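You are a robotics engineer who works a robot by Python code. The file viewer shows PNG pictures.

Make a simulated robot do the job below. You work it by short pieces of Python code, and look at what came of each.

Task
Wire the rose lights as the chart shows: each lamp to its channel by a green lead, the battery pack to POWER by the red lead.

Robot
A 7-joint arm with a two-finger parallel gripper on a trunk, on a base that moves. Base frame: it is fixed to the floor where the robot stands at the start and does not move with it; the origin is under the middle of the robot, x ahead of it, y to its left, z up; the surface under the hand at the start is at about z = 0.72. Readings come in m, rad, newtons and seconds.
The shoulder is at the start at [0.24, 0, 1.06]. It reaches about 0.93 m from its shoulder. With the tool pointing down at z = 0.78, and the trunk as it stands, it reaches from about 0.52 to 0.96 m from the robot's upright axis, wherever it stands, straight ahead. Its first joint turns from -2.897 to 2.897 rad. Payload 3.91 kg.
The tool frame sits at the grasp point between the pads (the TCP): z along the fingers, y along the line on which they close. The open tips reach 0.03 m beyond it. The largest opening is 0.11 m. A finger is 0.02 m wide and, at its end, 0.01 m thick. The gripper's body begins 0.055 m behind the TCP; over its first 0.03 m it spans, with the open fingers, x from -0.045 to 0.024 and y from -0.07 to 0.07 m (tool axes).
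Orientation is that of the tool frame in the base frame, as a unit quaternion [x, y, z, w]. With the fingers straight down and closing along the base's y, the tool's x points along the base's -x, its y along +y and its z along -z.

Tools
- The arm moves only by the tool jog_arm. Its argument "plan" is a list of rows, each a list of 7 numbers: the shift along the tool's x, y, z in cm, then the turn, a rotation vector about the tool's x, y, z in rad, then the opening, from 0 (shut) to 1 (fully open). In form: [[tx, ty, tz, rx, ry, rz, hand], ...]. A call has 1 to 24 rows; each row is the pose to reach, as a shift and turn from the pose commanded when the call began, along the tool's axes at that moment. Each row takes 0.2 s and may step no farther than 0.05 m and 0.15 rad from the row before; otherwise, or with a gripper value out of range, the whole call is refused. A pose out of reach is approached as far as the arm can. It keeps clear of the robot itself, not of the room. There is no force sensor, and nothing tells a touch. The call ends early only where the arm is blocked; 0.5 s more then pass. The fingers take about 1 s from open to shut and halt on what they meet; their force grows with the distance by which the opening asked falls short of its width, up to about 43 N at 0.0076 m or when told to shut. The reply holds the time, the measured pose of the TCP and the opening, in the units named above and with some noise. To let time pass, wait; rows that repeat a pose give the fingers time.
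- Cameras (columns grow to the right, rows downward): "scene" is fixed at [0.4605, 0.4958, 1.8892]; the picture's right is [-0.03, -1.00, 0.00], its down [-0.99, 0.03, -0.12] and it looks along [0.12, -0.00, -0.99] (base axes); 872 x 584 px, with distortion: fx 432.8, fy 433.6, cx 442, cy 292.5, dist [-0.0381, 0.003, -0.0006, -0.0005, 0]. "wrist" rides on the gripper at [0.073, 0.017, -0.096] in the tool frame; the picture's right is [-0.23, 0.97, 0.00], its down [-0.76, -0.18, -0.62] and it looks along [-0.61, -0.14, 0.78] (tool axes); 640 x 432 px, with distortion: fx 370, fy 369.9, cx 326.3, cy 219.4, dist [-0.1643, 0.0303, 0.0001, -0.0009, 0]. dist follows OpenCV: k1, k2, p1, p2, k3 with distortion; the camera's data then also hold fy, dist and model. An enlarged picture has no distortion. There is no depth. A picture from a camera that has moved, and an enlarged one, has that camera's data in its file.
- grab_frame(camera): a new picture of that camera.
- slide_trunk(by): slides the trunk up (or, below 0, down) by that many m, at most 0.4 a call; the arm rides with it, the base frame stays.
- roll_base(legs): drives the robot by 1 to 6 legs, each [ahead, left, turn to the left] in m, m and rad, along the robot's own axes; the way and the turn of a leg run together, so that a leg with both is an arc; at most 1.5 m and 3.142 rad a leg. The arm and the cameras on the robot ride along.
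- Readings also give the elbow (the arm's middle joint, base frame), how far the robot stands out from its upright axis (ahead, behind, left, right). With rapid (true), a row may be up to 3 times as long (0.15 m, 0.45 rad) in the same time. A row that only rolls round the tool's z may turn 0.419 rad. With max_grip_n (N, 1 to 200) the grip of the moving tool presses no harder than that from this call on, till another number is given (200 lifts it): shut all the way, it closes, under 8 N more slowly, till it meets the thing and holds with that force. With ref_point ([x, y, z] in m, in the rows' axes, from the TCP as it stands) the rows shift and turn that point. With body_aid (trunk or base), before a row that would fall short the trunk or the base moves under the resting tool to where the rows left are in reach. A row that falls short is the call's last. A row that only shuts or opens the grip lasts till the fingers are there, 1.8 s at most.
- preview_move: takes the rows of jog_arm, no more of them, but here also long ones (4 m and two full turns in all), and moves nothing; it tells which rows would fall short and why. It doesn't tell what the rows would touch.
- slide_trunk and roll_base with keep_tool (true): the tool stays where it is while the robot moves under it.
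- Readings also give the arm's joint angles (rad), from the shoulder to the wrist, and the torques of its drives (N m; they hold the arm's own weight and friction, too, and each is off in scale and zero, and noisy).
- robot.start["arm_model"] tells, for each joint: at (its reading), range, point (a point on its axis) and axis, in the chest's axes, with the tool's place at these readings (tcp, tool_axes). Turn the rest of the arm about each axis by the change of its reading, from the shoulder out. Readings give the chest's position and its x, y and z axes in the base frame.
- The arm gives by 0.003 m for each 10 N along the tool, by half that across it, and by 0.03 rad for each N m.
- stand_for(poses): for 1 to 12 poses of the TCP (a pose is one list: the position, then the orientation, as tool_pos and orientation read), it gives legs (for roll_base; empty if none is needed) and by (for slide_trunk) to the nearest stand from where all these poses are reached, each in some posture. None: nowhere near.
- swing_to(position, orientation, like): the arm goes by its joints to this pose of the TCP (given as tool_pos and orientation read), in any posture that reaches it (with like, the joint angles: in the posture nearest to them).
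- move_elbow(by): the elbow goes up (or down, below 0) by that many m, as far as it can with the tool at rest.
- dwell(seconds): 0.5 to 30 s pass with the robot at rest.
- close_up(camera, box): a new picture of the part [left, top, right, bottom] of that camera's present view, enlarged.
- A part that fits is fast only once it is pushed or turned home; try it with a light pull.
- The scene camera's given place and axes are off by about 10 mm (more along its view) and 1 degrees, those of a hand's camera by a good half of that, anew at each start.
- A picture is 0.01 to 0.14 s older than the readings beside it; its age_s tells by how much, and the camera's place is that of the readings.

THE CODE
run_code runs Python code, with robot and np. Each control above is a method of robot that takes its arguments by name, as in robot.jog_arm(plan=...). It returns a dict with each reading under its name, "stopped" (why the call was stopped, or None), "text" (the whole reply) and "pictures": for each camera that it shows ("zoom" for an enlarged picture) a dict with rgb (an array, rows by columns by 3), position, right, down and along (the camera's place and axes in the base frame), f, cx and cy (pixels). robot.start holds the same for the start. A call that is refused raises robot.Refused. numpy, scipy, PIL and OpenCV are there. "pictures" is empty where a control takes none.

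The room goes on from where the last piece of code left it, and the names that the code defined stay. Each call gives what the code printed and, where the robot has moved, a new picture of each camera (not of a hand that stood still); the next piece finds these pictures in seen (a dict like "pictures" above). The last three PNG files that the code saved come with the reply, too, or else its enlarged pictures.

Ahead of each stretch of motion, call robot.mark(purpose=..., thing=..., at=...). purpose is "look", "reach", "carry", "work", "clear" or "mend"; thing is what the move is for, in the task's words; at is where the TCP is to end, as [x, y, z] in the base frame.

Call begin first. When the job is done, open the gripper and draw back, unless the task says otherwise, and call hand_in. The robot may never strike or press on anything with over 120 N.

Request:
begin()

```text
The code runs in /workdir/runs/start0.
clock: 0.0
tool_pos: [0.5084, 0.1702, 1.0967]
orientation: [0.001, 1.0, 0.0, 0.0]
width: 0.1102
joint angles: [0.564, 1.799, -0.953, 2.168, -1.005, 1.918, -1.363]
joint torques: [-0.29, 11.94, 6.88, -3.31, -0.01, -0.08, 0.06]
elbow: [0.5479, -0.159, 1.1627]
trunk travel left (down, up): [-0.575, 0.107]
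robot x, y, heading: [-0.0044, 0.0032, 0.002]
stands out: [0.618, 0.34, 0.34, 0.34]
chest position: [0.1386, 0.0002, 1.0608]
chest axes: [[1.0, 0.0, 0.0], [0.0, 1.0, 0.0], [0.0, 0.0, 1.0]]
at 0 s; pictures: scene, wrist
```

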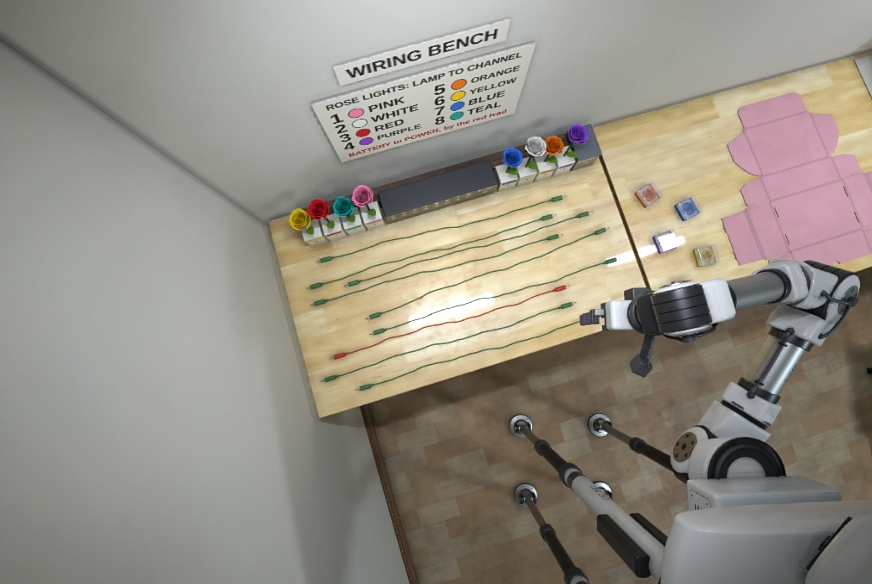

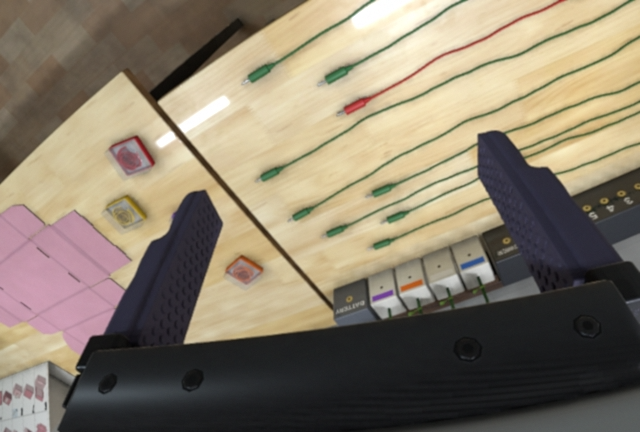

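```python
print(robot.start.keys())
for k,v in robot.start.items():
    if k!='pictures': print(k, v)
for c,p in robot.start['pictures'].items():
    print(c,{k:(v if k!='rgb' else v.shape) for k,v in p.items()})
from PIL import Image
def sv(r,name):
    im=r['pictures']['zoom']['rgb'] if 'pictures' in r else r['rgb']
    Image.fromarray(np.asarray(im).astype(np.uint8)).save(name)
r1=robot.close_up(camera='scene',box=[300,10,550,177]); sv(r1,'chart.png')
r2=robot.close_up(camera='scene',box=[270,165,440,280]); sv(r2,'left.png')
r3=robot.close_up(camera='scene',box=[460,110,630,225]); sv(r3,'right.png')
print({k:(v if k!='rgb' else v.shape) for k,v in r3['pictures']['zoom'].items()})
```

```text
dict_keys(['stopped', 'text', 'clock', 'tool_pos', 'orientation', 'width', 'joint angles', 'joint torques', 'elbow', 'trunk travel left (down, up)', 'robot x, y, heading', 'stands out', 'chest position', 'chest axes', 'pictures', 'arm_model'])
stopped None
text clock: 0.0
tool_pos: [0.5084, 0.1702, 1.0967]
orientation: [0.001, 1.0, 0.0, 0.0]
width: 0.1102
joint angles: [0.564, 1.799, -0.953, 2.168, -1.005, 1.918, -1.363]
joint torques: [-0.29, 11.94, 6.88, -3.31, -0.01, -0.08, 0.06]
elbow: [0.5479, -0.159, 1.1627]
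trunk travel left (down, up): [-0.575, 0.107]
robot x, y, heading: [-0.0044, 0.0032, 0.002]
stands out: [0.618, 0.34, 0.34, 0.34]
chest position: [0.1386, 0.0002, 1.0608]
chest axes: [[1.0, 0.0, 0.0], [0.0, 1.0, 0.0], [0.0, 0.0, 1.0]]
clock 0.0
tool_pos [0.5084, 0.1702, 1.0967]
orientation [0.001, 1.0, 0.0, 0.0]
width 0.1102
joint angles [0.564, 1.799, -0.953, 2.168, -1.005, 1.918, -1.363]
joint torques [-0.29, 11.94, 6.88, -3.31, -0.01, -0.08, 0.06]
elbow [0.5479, -0.159, 1.1627]
trunk travel left (down, up) [-0.575, 0.107]
robot x, y, heading [-0.0044, 0.0032, 0.002]
stands out [0.618, 0.34, 0.34, 0.34]
chest position [0.1386, 0.0002, 1.0608]
chest axes [[1.0, 0.0, 0.0], [0.0, 1.0, 0.0], [0.0, 0.0, 1.0]]
arm_model {'at': [0.56426, 1.79856, -0.95243, 2.16718, -1.00514, 1.91812, -1.3638], 'range': [[-2.86234, 2.86234], [-1.15192, 2.16421], [-2.56563, 2.56563], [0.03491, 2.56563], [-2.86234, 2.86234], [-2.00713, 2.00713], [-3.00197, 3.00197]], 'point': [[0.1, 0.0, 0.1], [0.1, 0.0, 0.0], [0.1889, -0.0563, 0.0244], [0.4078, -0.1608, 0.1012], [0.416, -0.055, 0.1582], [0.3687, 0.1703, 0.2415], [0.3687, 0.1703, 0.1715]], 'axis': [[0.0, 0.0, -1.0], [-0.5348, -0.845, 0.0], [0.8231, -0.521, 0.2258], [-0.4655, -0.3914, 0.7938], [-0.1933, 0.9202, 0.3404], [-0.9786, -0.2056, -0.0002], [0.0002, 0.0001, -1.0]], 'slides': [False, False, False, False, False, False, False], 'tcp': [0.3687, 0.1703, 0.0365], 'tool_axes': [[-1.0, 0.0, -0.0002], [0.0, 1.0, 0.0001], [0.0002, 0.0001, -1.0]]}
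scene {'position': array([0.4605, 0.4958, 1.8892]), 'right': array([-0.0289, -0.9996,  0.    ]), 'down': array([-0.9926,  0.0287, -0.1178]), 'along': array([ 0.1177, -0.0034, -0.993 ]), 'f': 432.8, 'cx': 442.0, 'cy': 292.5, 'fy': 433.6, 'dist': array([-0.0381,  0.003 , -0.0006, -0.0005,  0.    ]), 'model': 'radial', 'age_s': 0.073, 'rgb': (584, 872, 3)}
wrist {'position': array([0.4367, 0.1868, 1.1927]), 'right': array([0.2282, 0.9737, 0.001 ]), 'down': array([ 0.7606, -0.1789,  0.624 ]), 'along': array([ 0.6077, -0.1416, -0.7814]), 'f': 370.0, 'cx': 326.3, 'cy': 219.4, 'fy': 369.9, 'dist': array([-1.643e-01,  3.030e-02,  1.000e-04, -9.000e-04,  0.000e+00]), 'model': 'radial', 'age_s': 0.019, 'rgb': (432, 640, 3)}
{'position': array([0.4605, 0.4958, 1.8892]), 'right': array([-0.0289, -0.9996,  0.    ]), 'down': array([-0.9926,  0.0287, -0.1178]), 'along': array([ 0.1177, -0.0034, -0.993 ]), 'f': 2154.6, 'cx': -83.5, 'cy': 918.8, 'age_s': 0.073, 'rgb': (583, 872, 3)}
at 0 s; pictures: chart.png, left.png, right.png
```

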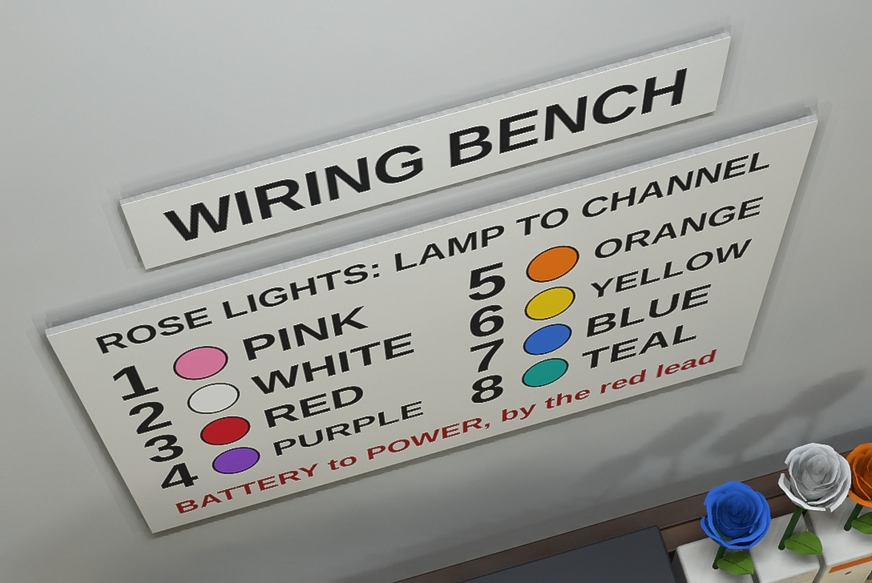

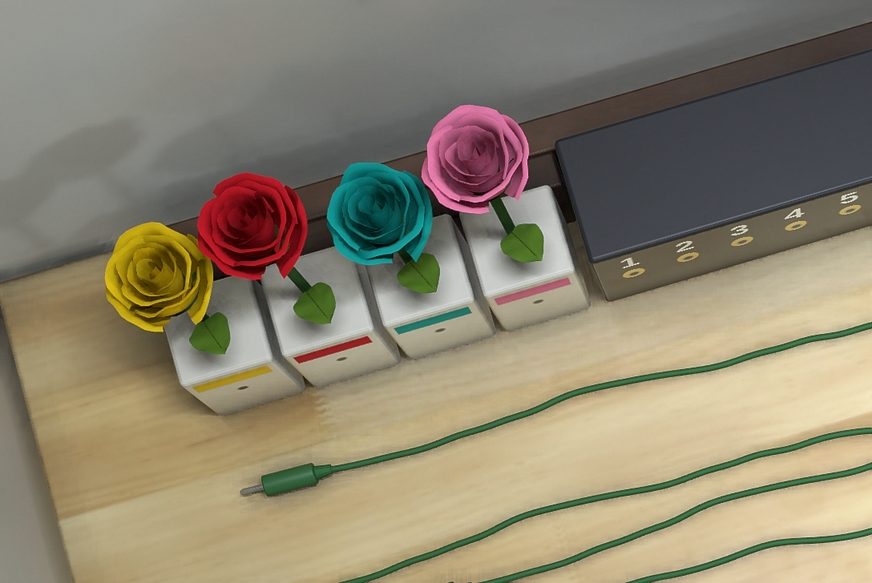

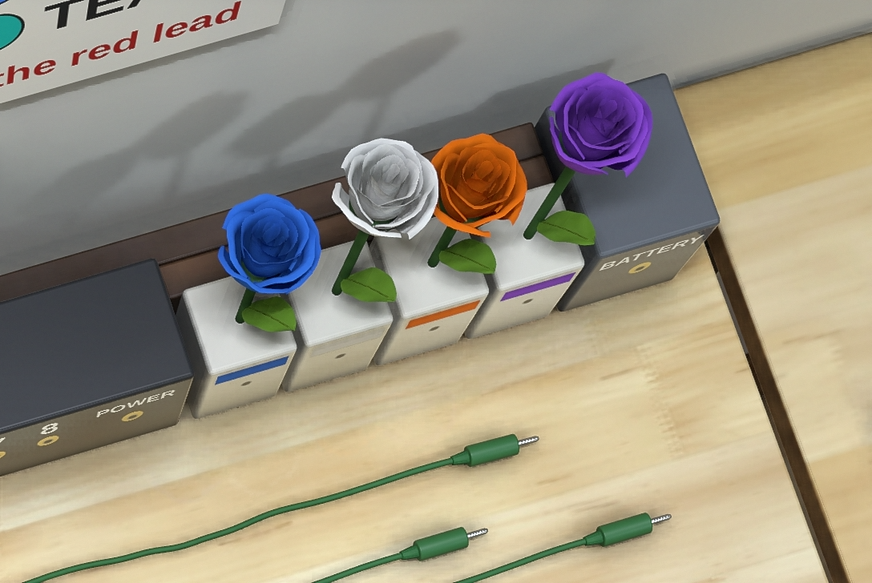

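```python
Z={}
def cu(name,box,cam='scene'):
    r=robot.close_up(camera=cam,box=box); Z[name]=r['pictures']['zoom']; sv(r,name+'.png'); return Z[name]
Z['left']=r2['pictures']['zoom'];Z['right']=r3['pictures']['zoom']
cu('ctrl',[370,150,515,247])
cu('table',[260,110,680,430])
cu('floor',[340,300,764,584])
```

```text
at 0 s; pictures: ctrl.png, table.png, floor.png
```

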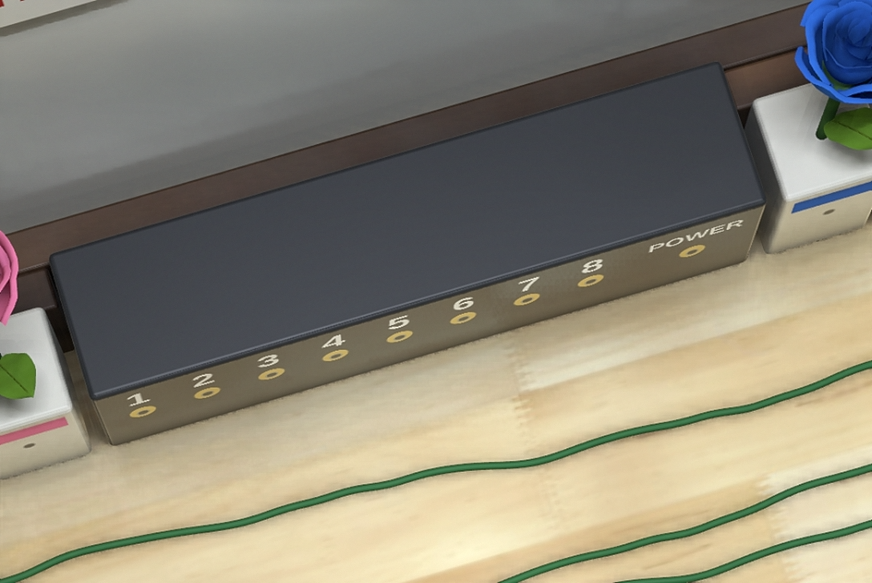

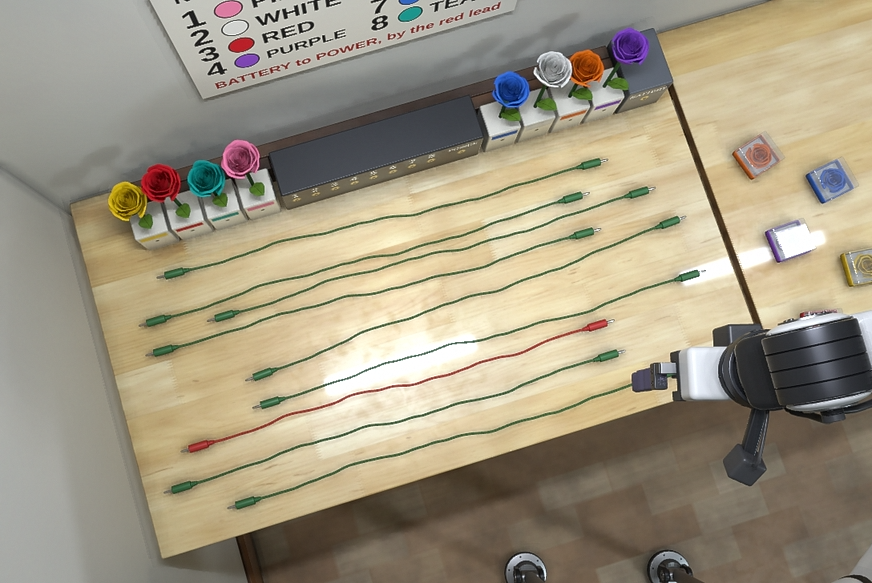

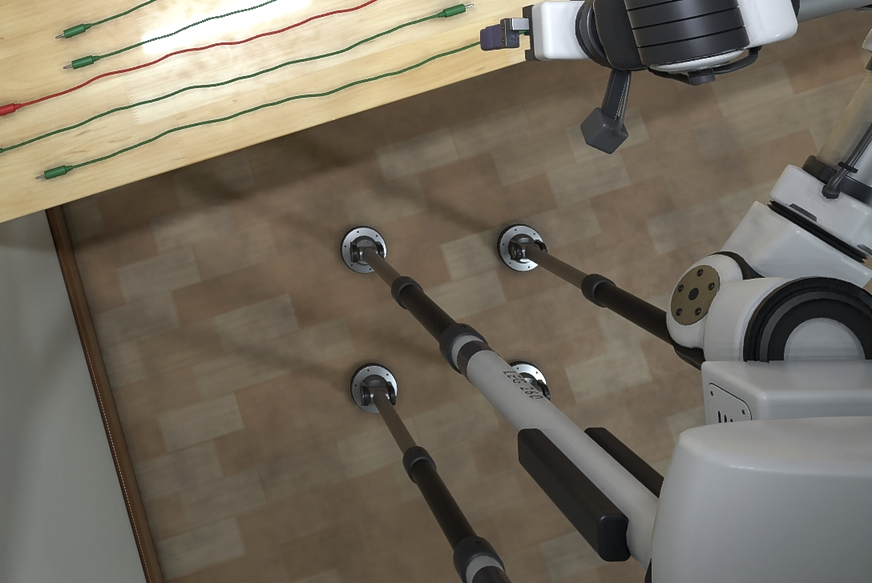

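```python
import cv2
from scipy.spatial.transform import Rotation as Rot
np.set_printoptions(precision=4,suppress=True,linewidth=160)
def Kof(p): return np.array([[p['f'],0,p['cx']],[0,p.get('fy',p['f']),p['cy']],[0,0,1.]])
def Rof(p):
    R=np.array([p['right'],p['down'],p['along']],float).T
    u,s,vt=np.linalg.svd(R); return u@vt
def nrm(p,uv):
    uv=np.array(uv,float).reshape(-1,1,2)
    d=p.get('dist',None)
    if d is None: d=np.zeros(5)
    n=cv2.undistortPointsIter(uv,Kof(p),np.array(d,float),None,None,(cv2.TERM_CRITERIA_COUNT|cv2.TERM_CRITERIA_EPS,50,1e-10)).reshape(-1,2)
    return np.c_[n,np.ones(len(n))]
def ray(p,uv):
    d=nrm(p,uv)@Rof(p).T
    return d/np.linalg.norm(d,axis=1,keepdims=True)
def onz(p,uv,z):
    d=ray(p,uv); o=np.array(p['position']); t=(z-o[2])/d[:,2]
    return o+d*t[:,None]
def proj(p,X):
    X=np.array(X,float).reshape(-1,3); Xc=(X-np.array(p['position']))@Rof(p)
    d=p.get('dist',None)
    if d is None: d=np.zeros(5)
    return cv2.projectPoints(Xc,np.zeros(3),np.zeros(3),Kof(p),np.array(d,float))[0].reshape(-1,2)
T=Z['table']
print('corners',onz(T,[[72,204],[163,557],[668,88],[757,322]],0.72))
print('ctrl base',onz(Z['ctrl'],[[112,444],[747,261]],0.72))
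plugs={'L1':[173,273],'L2':[155,321],'L3':[224,316],'L4':[162,350],'L5':[263,374],'L6':[269,403],'L7':[198,446],'L8':[181,487],'L9':[244,502],
'R1':[591,163],'R2':[571,198],'R3':[638,193],'R4':[583,234],'R5':[668,223],'R6':[688,276],'R7':[596,325],'R8':[607,355]}
for k,v in plugs.items(): print(k,onz(T,v,0.726))
W0=robot.start['pictures']['wrist']
print(onz(W0,[[259,73],[336,74],[355,105],[269,174],[302,213],[380,191],[336,231],[396,216],[381,243]],0.726))
cu('w1',[230,40,390,148],'wrist')
cu('w2',[320,215,520,350],'wrist')
cu('w3',[480,140,640,290],'wrist')
```

```text
corners [[ 0.8135  0.9675  0.72  ]
 [ 0.2778  0.8245  0.72  ]
 [ 0.9741  0.033   0.72  ]
 [ 0.5992 -0.0753  0.72  ]]
ctrl base [[0.7952 0.6347 0.72  ]
 [0.8744 0.3368 0.72  ]]
L1 [[0.6993 0.8095 0.726 ]]
L2 [[0.6263 0.8364 0.726 ]]
L3 [[0.6309 0.7322 0.726 ]]
L4 [[0.582  0.8257 0.726 ]]
L5 [[0.5415 0.6742 0.726 ]]
L6 [[0.4979 0.6657 0.726 ]]
L7 [[0.4375 0.7717 0.726 ]]
L8 [[0.3784 0.7967 0.726 ]]
L9 [[0.354  0.7041 0.726 ]]
R1 [[0.8537 0.1633 0.726 ]]
R2 [[0.7989 0.1974 0.726 ]]
R3 [[0.8039 0.0938 0.726 ]]
R4 [[0.7418 0.1823 0.726 ]]
R5 [[0.7553 0.051  0.726 ]]
R6 [[0.672  0.0265 0.726 ]]
R7 [[0.601 0.171 0.726]]
R8 [[0.5551 0.1572 0.726 ]]
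[[0.551  0.0737 0.726 ]
 [0.5753 0.1674 0.726 ]
 [0.6211 0.1828 0.726 ]
 [0.6966 0.0394 0.726 ]
 [0.7781 0.0675 0.726 ]
 [0.7644 0.1948 0.726 ]
 [0.8273 0.1122 0.726 ]
 [0.8186 0.2133 0.726 ]
 [0.8714 0.1815 0.726 ]]
at 0 s; pictures: w1.png, w2.png, w3.png
```

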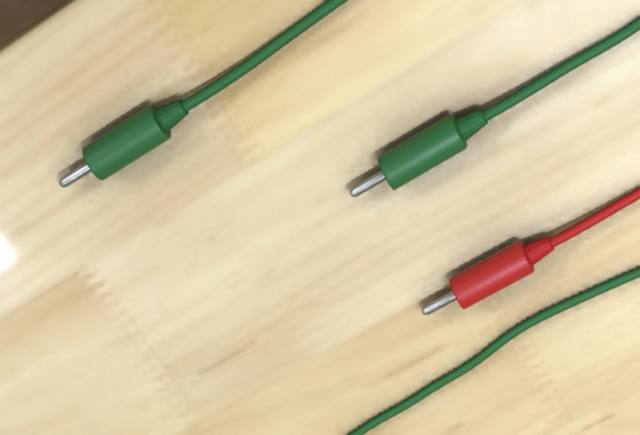

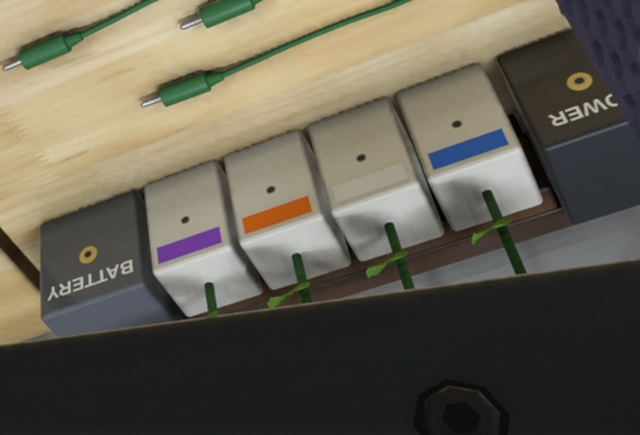

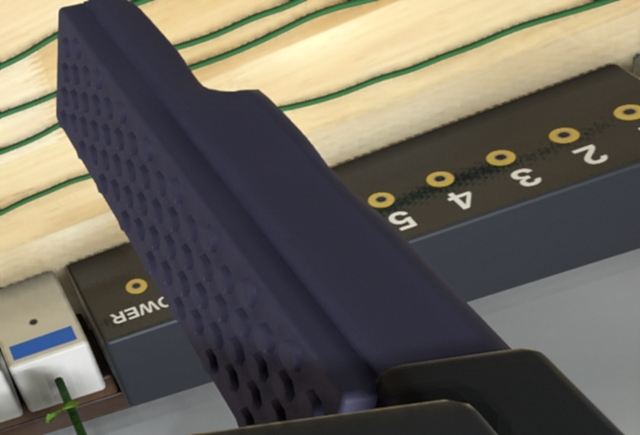

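```python
for i in range(6):
    r=robot.grab_frame(camera='wrist')
    p=r['pictures']['wrist']
    print(p['position'],p['right'],p['along'],p['age_s'])
print(r.keys()); print(r['text'])
cu('pl',[305,240,395,300])
cu('w4',[440,110,560,191],'wrist')
cu('w5',[140,170,260,251],'wrist')
import os; print(os.getcwd(), os.listdir('.'))
```

```text
[0.4367 0.1868 1.1927] [0.2282 0.9737 0.001 ] [ 0.6077 -0.1416 -0.7814] 0.019
[0.4367 0.1868 1.1927] [0.2282 0.9737 0.001 ] [ 0.6077 -0.1416 -0.7814] 0.019
[0.4367 0.1868 1.1927] [0.2282 0.9737 0.001 ] [ 0.6077 -0.1416 -0.7814] 0.019
[0.4367 0.1868 1.1927] [0.2282 0.9737 0.001 ] [ 0.6077 -0.1416 -0.7814] 0.019
[0.4367 0.1868 1.1927] [0.2282 0.9737 0.001 ] [ 0.6077 -0.1416 -0.7814] 0.019
[0.4367 0.1868 1.1927] [0.2282 0.9737 0.001 ] [ 0.6077 -0.1416 -0.7814] 0.019
dict_keys(['stopped', 'text', 'taken', 'pictures'])
taken
/workdir/runs/start0 ['table.png', 'ctrl.png', 'now.json', '.link', 'w2.png', '.new', 'floor.png', '.mark', 'w4.png', '.shown', 'pl.png', 'chart.png', 'printed.txt', 'left.png', 'w5.png', 'pics', 'w3.png', 'w1.png', 'right.png']
at 0 s; pictures: pl.png, w4.png, w5.png
```

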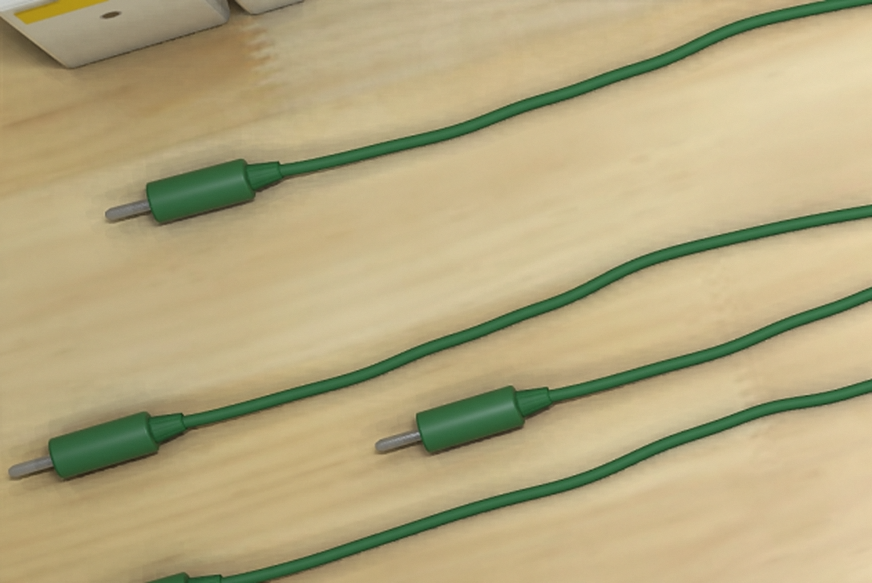

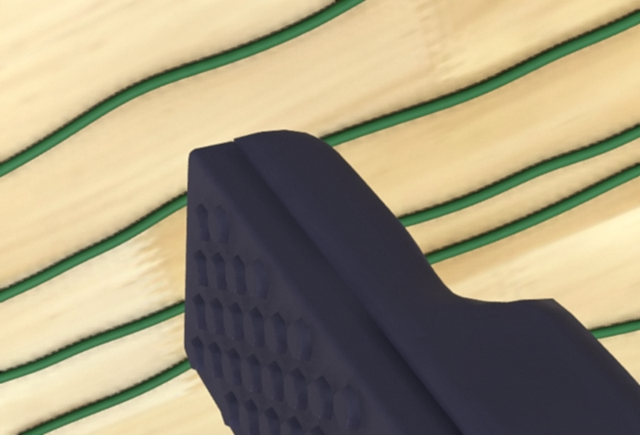

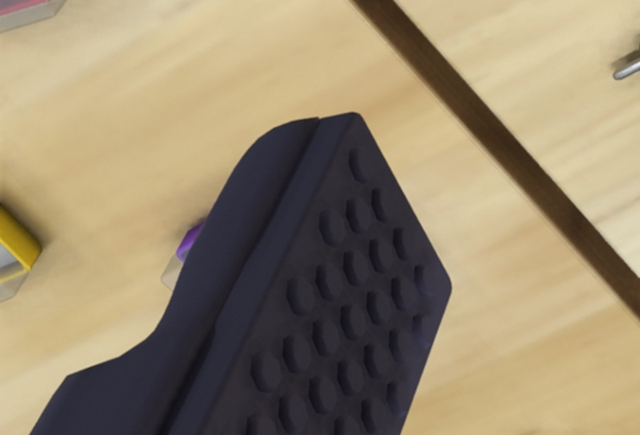

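```python
Rt0=Rot.from_quat(robot.start['orientation']).as_matrix(); pt0=np.array(robot.start['tool_pos'])
Rc_nom=Rt0.T@Rof(W0); pc_nom=Rt0.T@(np.array(W0['position'])-pt0)
print(Rc_nom.T,pc_nom)
for nm,s in (('w4',1),('w5',-1)):
    X=np.array([[0.01,s*0.0551,0.03],[-0.01,s*0.0551,0.03]])@Rt0.T+pt0
    print(nm,proj(Z[nm],X),Z[nm]['f'],Z[nm]['cx'],Z[nm]['cy'])
# triangulate finger corners in camera frame by symmetry
def tcam(nm,uv): return nrm(Z[nm],uv)[0]
for a,b in (([189,149],[357,112]),([184,355],[453,287])):
    ra=Rc_nom@tcam('w4',a); rb=Rc_nom@tcam('w5',b)
    # sa*ra - sb*rb = [0,w,0]
    A=np.c_[ra,-rb]; s,res,_,_=np.linalg.lstsq(A,np.array([0,0.1102,0]),rcond=None)
    print(s,res, pc_nom+s[0]*ra, pc_nom+s[1]*rb)
AM=robot.start['arm_model']
q_at=np.array(AM['at']); Pj=np.array(AM['point']); Aj=np.array(AM['axis']); Aj/=np.linalg.norm(Aj,axis=1,keepdims=True)
rng=np.array(AM['range'])
def fk(q):
    R=np.eye(3); t=np.zeros(3); pts=[]; axs=[]
    for i in range(7):
        p=R@Pj[i]+t; a=R@Aj[i]; pts.append(p); axs.append(a)
        Ri=Rot.from_rotvec(a*(q[i]-q_at[i])).as_matrix()
        R=Ri@R; t=Ri@(t-p)+p
    return R@np.array(AM['tcp'])+t, R@np.array(AM['tool_axes']).T, np.array(pts), np.array(axs)
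p,R,pts,axs=fk(np.zeros(7)); print(p,R,pts,axs,sep='\n')
```

```text
[[-0.2262  0.9741 -0.001 ]
 [-0.761  -0.1774 -0.624 ]
 [-0.608  -0.1404  0.7814]] [ 0.0717  0.0165 -0.096 ]
w4 [[137.3577  59.1865]
 [134.1668 281.4033]] 1686.5 -527.6 556.5
w5 [[266.4126  24.9107]
 [373.3592 220.6942]] 1843.8 971.7 264.2
[0.1346 0.1501] [0.] [0.0017 0.059  0.0294] [ 0.0012 -0.0512  0.0291]
[0.1465 0.1619] [0.] [-0.018   0.0592  0.0293] [-0.0179 -0.051   0.0293]
[ 0.1001 -0.0001 -0.925 ]
[[-1.     -0.0001  0.    ]
 [-0.0001  1.     -0.0002]
 [-0.     -0.0002 -1.    ]]
[[ 0.1     0.      0.1   ]
 [ 0.1     0.      0.    ]
 [ 0.1    -0.     -0.108 ]
 [ 0.1353 -0.     -0.36  ]
 [ 0.1    -0.     -0.4752]
 [ 0.1001 -0.     -0.72  ]
 [ 0.1001 -0.     -0.79  ]]
[[ 0.      0.     -1.    ]
 [ 0.     -1.      0.    ]
 [ 0.     -0.0001 -1.    ]
 [ 0.     -1.      0.    ]
 [ 0.0001 -0.0001 -1.    ]
 [ 0.0002 -1.      0.0002]
 [ 0.     -0.0002 -1.    ]]
at 0 s; pictures: none, as the robot has not moved
```

```python
cu('grip',[570,255,750,385])
cu('wb',[0,216,320,432],'wrist')
cu('wc',[320,190,640,406],'wrist')
psi=np.radians(14.9); n_=np.array([np.cos(psi),np.sin(psi),0]); l_=np.array([-np.sin(psi),np.cos(psi),0]); k_=np.array([0,0,1.])
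def uvz(X): X=np.array(X).reshape(-1,3); return np.c_[X@n_,X@l_,X[:,2]]
def onu(p,uv,u):
    d=ray(p,uv); o=np.array(p['position']); t=(u-o@n_)/(d@n_); return o+d*t[:,None]
print('ctrl base',uvz(onz(Z['ctrl'],[[112,444],[747,261]],0.72)))
print('left base',uvz(onz(Z['left'],[[220,416],[303,390],[317,388],[399,362],[412,359],[494,333],[507,331],[589,307]],0.72)))
print('right base',uvz(onz(Z['right'],[[197,418],[280,393],[290,391],[375,365],[383,364],[466,338],[472,338],[555,311],[559,311],[672,279]],0.72)))
uf=0.9315
print('ctrl sockets',uvz(onu(Z['ctrl'],[[143,411],[207,393],[271,374],[335,355],[399,337],[463,318],[527,299],[591,281],[692,251],[93,399],[765,203]],uf)))
print('left sockets',uvz(onu(Z['left'],[[243,387],[342,359],[440,330],[538,301],[183,388],[273,360]],uf)))
print('right sockets',uvz(onu(Z['right'],[[247,383],[340,356],[434,328],[527,301],[639,267],[208,376],[294,351],[719,222]],uf)))
for k,v in plugs.items(): print(k,uvz(onz(T,v,0.726)))
print('corners',uvz(onz(T,[[72,204],[163,557],[668,88],[757,322]],0.72)))
```

```text
ctrl base [[0.9317 0.4089 0.72  ]
 [0.9316 0.1006 0.72  ]]
left base [[0.9294 0.6298 0.72  ]
 [0.9305 0.5826 0.72  ]
 [0.9294 0.575  0.72  ]
 [0.9307 0.5281 0.72  ]
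 [0.9303 0.5208 0.72  ]
 [0.9316 0.4738 0.72  ]
 [0.9306 0.4667 0.72  ]
 [0.9308 0.4199 0.72  ]]
right base [[ 0.9322  0.0894  0.72  ]
 [ 0.9327  0.0402  0.72  ]
 [ 0.9323  0.0345  0.72  ]
 [ 0.9331 -0.0161  0.72  ]
 [ 0.9324 -0.0206  0.72  ]
 [ 0.9335 -0.0702  0.72  ]
 [ 0.9325 -0.0735  0.72  ]
 [ 0.9343 -0.1234  0.72  ]
 [ 0.9336 -0.1256  0.72  ]
 [ 0.9333 -0.193   0.72  ]]
ctrl sockets [[0.9315 0.3899 0.7554]
 [0.9315 0.36   0.7548]
 [0.9315 0.3299 0.7556]
 [0.9315 0.2999 0.7564]
 [0.9315 0.2698 0.7558]
 [0.9315 0.2396 0.7566]
 [0.9315 0.2095 0.7574]
 [0.9315 0.1792 0.7567]
 [0.9315 0.1315 0.758 ]
 [0.9315 0.4084 0.7914]
 [0.9315 0.1019 0.7949]]
left sockets [[0.9315 0.6068 0.7518]
 [0.9315 0.5524 0.7509]
 [0.9315 0.498  0.7522]
 [0.9315 0.4434 0.7535]
 [0.9315 0.6311 0.7783]
 [0.9315 0.5818 0.7817]]
right sockets [[ 0.9315  0.0662  0.7581]
 [ 0.9315  0.0131  0.7585]
 [ 0.9315 -0.0405  0.7601]
 [ 0.9315 -0.0938  0.7604]
 [ 0.9315 -0.1574  0.7634]
 [ 0.9315  0.0927  0.7883]
 [ 0.9315  0.0449  0.7887]
 [ 0.9315 -0.1894  0.7995]]
L1 [[0.8839 0.6025 0.726 ]]
L2 [[0.8203 0.6473 0.726 ]]
L3 [[0.798  0.5454 0.726 ]]
L4 [[0.7747 0.6483 0.726 ]]
L5 [[0.6966 0.5123 0.726 ]]
L6 [[0.6524 0.5153 0.726 ]]
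L7 [[0.6212 0.6332 0.726 ]]
L8 [[0.5705 0.6727 0.726 ]]
L9 [[0.5232 0.5894 0.726 ]]
R1 [[ 0.867  -0.0617  0.726 ]]
R2 [[ 0.8228 -0.0147  0.726 ]]
R3 [[ 0.801  -0.1161  0.726 ]]
R4 [[ 0.7638 -0.0146  0.726 ]]
R5 [[ 0.743  -0.1449  0.726 ]]
R6 [[ 0.6562 -0.1472  0.726 ]]
R7 [[0.6247 0.0107 0.726 ]]
R8 [[0.5769 0.0092 0.726 ]]
corners [[ 1.0349  0.7258  0.72  ]
 [ 0.4804  0.7253  0.72  ]
 [ 0.9498 -0.2186  0.72  ]
 [ 0.5597 -0.2268  0.72  ]]
at 0 s; pictures: grip.png, wb.png, wc.png
```

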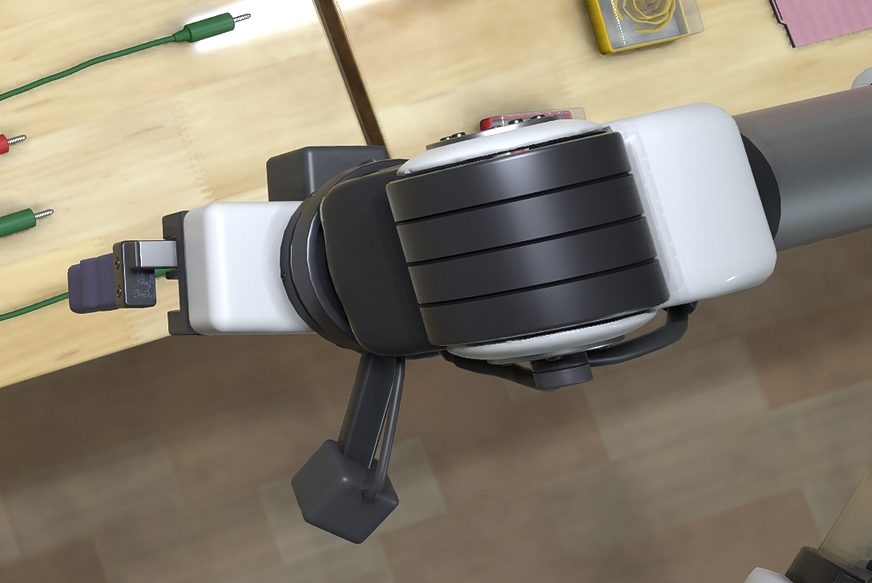

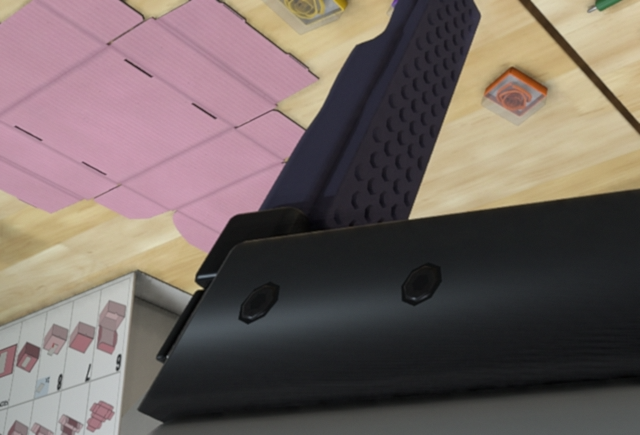

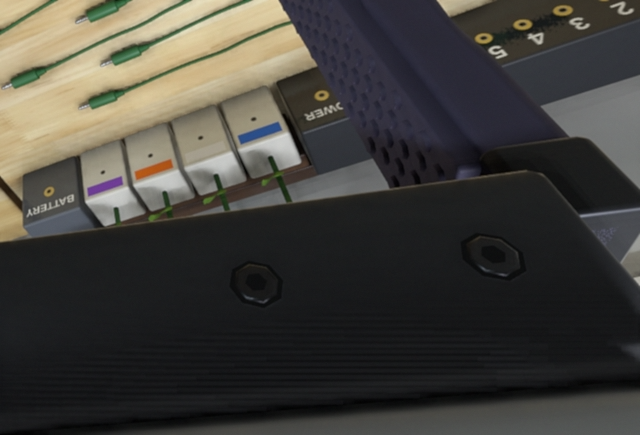

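```python
pc1=pc_nom+np.array([0.0083,-0.004,0.0007])
def tool_on(nm,uv,ax,val):
    r=Rc_nom@tcam(nm,uv); t=(val-pc1[ax])/r[ax]; return pc1+t*r
print('rail corners',tool_on('wb',[233,245],2,-0.055),tool_on('wc',[545,173],2,-0.055),tool_on('wb',[138,410],0,0.024))
print('finger outer', tool_on('w4',[320,138],0,0.01),tool_on('w4',[455,297],0,0.01),tool_on('w4',[555,300],0,0.01),tool_on('w4',[290,130],0,0.01),tool_on('wc',[575,138],0,0.012))
print('finger outer', tool_on('w5',[275,128],0,0.01),tool_on('w5',[240,165],0,0.01),tool_on('w5',[150,340],0,0.01),tool_on('w5',[68,376],0,0.01))
# stems and heads
print('stem bases',uvz(onz(Z['right'],[[240,321],[337,292],[433,264],[528,236]],0.786)))
for u in (0.957,):
    print('heads R',uvz(onu(Z['right'],[[270,240],[386,185],[481,180],[601,120]],u)))
    print('heads L',uvz(onu(Z['left'],[[157,272],[252,222],[380,210],[477,155]],u)))
print('leaf tip scene', uvz(onu(Z['right'],[[294,331],[395,301],[494,272],[593,244]],0.93)))
Wc=dict(Z['w2']); Wc['position']=pt0+Rt0@pc1
print('wrist sockets',uvz(onz(Wc,[[580,81],[457,124],[361,158],[271,189],[185,219],[88,255]],0.756)))
print('wrist stems',uvz(onz(Wc,[[487,193],[389,226],[297,257],[209,285]],0.786)))
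print('wrist leaf tips',uvz(onz(Wc,[[472,242],[366,275],[268,305]],0.81)),uvz(onz(Wc,[[472,242],[366,275],[268,305]],0.82)))
print('scene leaf tips',uvz(onz(Z['right'],[[294,331],[395,301],[494,272]],0.81)),uvz(onz(Z['right'],[[294,331],[395,301],[494,272]],0.82)))
G=Z['grip']
print('gripper from scene z=1.15..1.2',(onz(G,[[166,212],[170,333]],1.152)-pt0),(onz(G,[[205,203],[210,333]],1.21)-pt0), onz(G,[[270,158],[305,147],[385,147]],1.2)-pt0)
```

```text
rail corners [ 0.0236 -0.0543 -0.055 ] [ 0.0225  0.0536 -0.055 ] [ 0.024  -0.0537 -0.0732]
finger outer [0.01   0.0641 0.0277] [0.01   0.0636 0.0033] [0.01   0.0687 0.0009] [0.01   0.0627 0.0299] [ 0.012   0.0671 -0.0433]
finger outer [ 0.01   -0.0619  0.029 ] [ 0.01   -0.0635  0.0243] [ 0.01   -0.0632  0.003 ] [ 0.01   -0.0686  0.0006]
stem bases [[ 0.9564  0.0667  0.786 ]
 [ 0.957   0.0121  0.786 ]
 [ 0.9573 -0.0419  0.786 ]
 [ 0.9577 -0.0956  0.786 ]]
heads R [[ 0.957   0.0666  0.885 ]
 [ 0.957   0.0133  0.9121]
 [ 0.957  -0.0418  0.8846]
 [ 0.957  -0.0932  0.9165]]
heads L [[0.957  0.6043 0.8795]
 [0.957  0.5494 0.9073]
 [0.957  0.4949 0.8773]
 [0.957  0.4405 0.9105]]
leaf tip scene [[ 0.93    0.0519  0.8245]
 [ 0.93   -0.0023  0.826 ]
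 [ 0.93   -0.0557  0.8268]
 [ 0.93   -0.1097  0.8261]]
wrist sockets [[ 0.9487  0.1451  0.756 ]
 [ 0.9496  0.0794  0.756 ]
 [ 0.9507  0.0248  0.756 ]
 [ 0.951  -0.0289  0.756 ]
 [ 0.9517 -0.083   0.756 ]
 [ 0.9543 -0.1482  0.756 ]]
wrist stems [[ 0.9755  0.0797  0.786 ]
 [ 0.977   0.0252  0.786 ]
 [ 0.9784 -0.0289  0.786 ]
 [ 0.9784 -0.0828  0.786 ]]
wrist leaf tips [[ 0.9799  0.0629  0.81  ]
 [ 0.9802  0.005   0.81  ]
 [ 0.9801 -0.0515  0.81  ]] [[ 0.9663  0.063   0.82  ]
 [ 0.9666  0.0066  0.82  ]
 [ 0.9665 -0.0484  0.82  ]]
scene leaf tips [[ 0.9349  0.0477  0.81  ]
 [ 0.9354 -0.0078  0.81  ]
 [ 0.9357 -0.0623  0.81  ]] [[ 0.9315  0.0506  0.82  ]
 [ 0.932  -0.0044  0.82  ]
 [ 0.9323 -0.0584  0.82  ]]
gripper from scene z=1.15..1.2 [[ 0.014   0.0493  0.0553]
 [-0.0328  0.0512  0.0553]] [[ 0.012   0.0568  0.1133]
 [-0.0344  0.0585  0.1133]] [[ 0.0287  0.028   0.1033]
 [ 0.0323  0.0149  0.1033]
 [ 0.0315 -0.0143  0.1033]]
at 0 s; pictures: none, as the robot has not moved
```

```python
def Rtool(phi,th,roll=0.0):
    f=np.array([np.cos(phi),np.sin(phi),0]); l=np.array([-np.sin(phi),np.cos(phi),0])
    z=f*np.sin(th)-k_*np.cos(th); x=np.cross(l,z)
    return Rot.from_rotvec(f*roll).as_matrix()@np.c_[x,l,z]
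# analytic-ish IK in the chest frame with swivel parameter
def ik_all(p,R,nsw=72):
    S=np.array([0.1,0,0]); Wp=p-R[:,2]*0.205; d=Wp-S; D=np.linalg.norm(d)
    a=np.hypot(0.36,0.0353); off=np.arctan2(0.0353,0.36)
    if D>2*a*np.cos(off): return []
    q4=2*np.arccos(D/(2*a))-2*off*SG
    e=d/D; up=k_-e*e[2]; up/=np.linalg.norm(up); sd=np.cross(e,up)
    out=[]
    for sw in np.linspace(-np.pi,np.pi,nsw,endpoint=False):
        m=up*np.cos(sw)+sd*np.sin(sw)
        _,_,pts,axs=fk(np.array([0,0,0,q4,0,0,0])) if not out else (0,0,pts0,axs0)
        pts0,axs0=pts,axs
        d0=pts[5]-S; e0=d0/np.linalg.norm(d0); m0=(pts[3]-S)-e0*((pts[3]-S)@e0); m0/=np.linalg.norm(m0)
        R03=np.c_[e,m,np.cross(e,m)]@np.c_[e0,m0,np.cross(e0,m0)].T
        A=Rot.from_matrix(R03).as_euler('ZYZ'); 
        q123=-A
        if q123[1]<0: q123=np.array([q123[0]+np.pi,-q123[1],q123[2]+np.pi])
        R04=R03@Rot.from_rotvec([0,-q4,0]).as_matrix()
        B=-Rot.from_matrix(R04.T@R@np.diag([-1,1,-1])).as_euler('ZYZ')
        if B[1]<0: B=np.array([B[0]+np.pi,-B[1],B[2]+np.pi])
        q=np.r_[q123,q4,B]; q=(q+np.pi)%(2*np.pi)-np.pi
        out.append((sw,q))
    return out
for SG in (1,-1):
    o=ik_all(np.array(AM['tcp']),np.array(AM['tool_axes']).T,360)
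    b=min(o,key=lambda s:np.linalg.norm(s[1]-q_at)); print(SG,b,fk(b[1])[0])
```

```text
1 (np.float64(1.6406094968746698), array([ 0.4011,  1.9158, -1.0052,  1.7765, -1.0709,  2.0092, -1.5514])) [0.4424 0.2169 0.1027]
-1 (np.float64(1.658062789394613), array([ 0.5614,  1.7942, -0.9504,  2.1675, -1.007 ,  1.9224, -1.3609])) [0.3687 0.1702 0.0364]
at 0 s; pictures: none, as the robot has not moved
```

```python
SG=-1
TH=np.radians(30)
def W(u,v,z): return n_*u+l_*v+k_*z
PL={k:uvz(onz(T,v,0.726))[0] for k,v in plugs.items()}; PL['R9']=np.array([0.53,-0.075,0.726])
SV={'yellow':0.606,'red':0.552,'teal':0.498,'pink':0.443,'1':0.39,'2':0.36,'3':0.33,'4':0.30,'5':0.27,'6':0.24,'7':0.21,'8':0.18,'POWER':0.132,'blue':0.066,'white':0.013,'orange':-0.041,'purple':-0.094,'battery':-0.157}
poses={}
for k,v in PL.items():
    R=Rtool(psi+(np.pi/2 if k[0]=='L' else -np.pi/2),TH); poses[k]=(W(*v)-R[:,2]*0.025,R)
for k in ('yellow','pink','4','POWER','battery'):
    R=Rtool(psi,TH); poses[k]=(W(0.915,SV[k],0.756)-R[:,2]*0.025,R)
def evalstand(ub,vb,hd,zc,verbose=False,dz=0):
    Rb=Rot.from_rotvec([0,0,psi+hd]).as_matrix(); c=W(ub,vb,zc)+Rb@np.array([0.143,0,0]); worst=9
    for k,(p,R) in poses.items():
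        o=ik_all(Rb.T@(p+k_*dz-c),Rb.T@R,36)
        if not o: 
            worst=-9
            if verbose: print(k,'unreach')
            continue
        mg=[(min(np.min(q-rng[:,0]),np.min(rng[:,1]-q)),sw,q) for sw,q in o if 0<=sw<=2.3]
        b=max(mg,key=lambda x:x[0]); worst=min(worst,b[0])
        ok=[round(sw,2) for m,sw,q in mg if m>0.05]
        if verbose: print(k,round(b[0],2),round(b[1],2),b[2].round(2),(ok[0],ok[-1]) if ok else None)
    return worst
for zc in (1.06,1.16):
    for ub in (0.0,0.05,0.10):
        print(zc,ub,[round(evalstand(ub,vb,0,zc),2) for vb in (0.1,0.17,0.24,0.3)])
evalstand(0.05,0.22,0,1.14,True)
print(robot.stand_for(poses=[list(poses[k][0])+list(Rot.from_matrix(poses[k][1]).as_quat()) for k in ('L1','L2','L5','L8','L9','R1','R6','R8','R9','yellow','battery','4')]))
```

```text
1.06 0.0 [-9, -9, np.float64(0.08), -9]
1.06 0.05 [-9, np.float64(-0.01), np.float64(0.19), np.float64(0.14)]
1.06 0.1 [np.float64(-0.1), np.float64(-0.02), np.float64(0.06), np.float64(0.04)]
1.16 0.0 [-9, -9, -9, -9]
1.16 0.05 [-9, np.float64(0.03), np.float64(0.24), np.float64(0.27)]
1.16 0.1 [np.float64(0.1), np.float64(0.08), np.float64(0.17), np.float64(0.22)]
L1 0.76 2.27 [-0.03  1.   -1.04  0.87 -1.92  1.19  2.24] (np.float64(0.7), np.float64(2.27))
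L2 0.54 2.27 [-0.01  0.93 -1.13  1.11 -2.01  1.19  2.46] (np.float64(0.7), np.float64(2.27))
L3 0.53 2.27 [ 0.35  0.84 -1.29  1.44 -2.02  1.27  2.47] (np.float64(0.7), np.float64(2.27))
L4 0.4 2.27 [ 0.08  0.87 -1.22  1.31 -2.07  1.2   2.6 ] (np.float64(0.7), np.float64(2.27))
L5 0.35 2.27 [ 0.68  0.76 -1.57  1.85 -2.12  1.3   2.65] (np.float64(0.7), np.float64(2.27))
L6 0.26 2.27 [ 0.76  0.75 -1.69  1.97 -2.18  1.3   2.74] (np.float64(0.7), np.float64(2.27))
L7 0.32 1.05 [ 0.03  1.66 -2.24  1.84 -1.97  0.41 -2.65] (np.float64(0.7), np.float64(1.4))
L8 0.43 1.22 [-0.03  1.55 -2.14  1.86 -2.12  0.57 -2.51] (np.float64(0.7), np.float64(1.92))
L9 0.42 1.4 [ 0.23  1.45 -2.14  2.15 -2.36  0.74 -2.45] (np.float64(0.87), np.float64(1.92))
R1 0.6 1.4 [ 0.88  1.38 -1.91  1.19 -2.12  1.41 -1.08] (np.float64(0.7), np.float64(2.09))
R2 0.52 1.4 [ 0.95  1.4  -1.95  1.46 -2.14  1.49 -0.9 ] (np.float64(0.7), np.float64(2.09))
R3 0.61 1.4 [ 1.11  1.4  -1.94  1.41 -2.19  1.4  -1.08] (np.float64(0.7), np.float64(2.09))
R4 0.48 1.4 [ 1.09  1.42 -2.    1.69 -2.19  1.52 -0.8 ] (np.float64(0.7), np.float64(2.09))
R5 0.59 1.4 [ 1.29  1.41 -1.97  1.58 -2.24  1.4  -1.08] (np.float64(0.7), np.float64(2.09))
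R6 0.53 1.4 [ 1.52  1.43 -2.03  1.84 -2.33  1.42 -1.02] (np.float64(0.7), np.float64(2.09))
R7 0.4 1.4 [ 1.34  1.45 -2.14  2.14 -2.31  1.61 -0.58] (np.float64(0.87), np.float64(1.92))
R8 0.3 1.4 [ 1.44  1.45 -2.2   2.27 -2.39  1.63 -0.55] (np.float64(0.87), np.float64(1.92))
R9 0.29 1.4 [ 1.77  1.45 -2.21  2.27 -2.51  1.53 -0.83] (np.float64(0.87), np.float64(1.92))
yellow 0.71 1.4 [-0.14  1.41 -1.86  1.02 -2.11  1.09 -1.74] (np.float64(0.7), np.float64(2.27))
pink 0.64 1.4 [ 0.31  1.44 -1.91  1.46 -2.22  1.08 -1.72] (np.float64(0.7), np.float64(2.27))
4 0.61 1.4 [ 0.65  1.46 -1.94  1.63 -2.25  0.99 -1.87] (np.float64(0.7), np.float64(2.27))
POWER 0.64 1.57 [ 1.01  1.34 -1.83  1.62 -2.22  0.95 -2.3 ] (np.float64(0.7), np.float64(2.27))
battery 0.16 0.87 [ 1.03  1.64 -2.31  1.05 -0.9   0.47  2.85] (np.float64(0.7), np.float64(2.27))
{'stopped': None, 'text': 'legs: [[0.15, 0.3, 0.0]]\nby: 0.1', 'legs': [[0.15, 0.3, 0.0]], 'by': 0.1, 'pictures': {}}
at 0 s; pictures: scene, wrist
```

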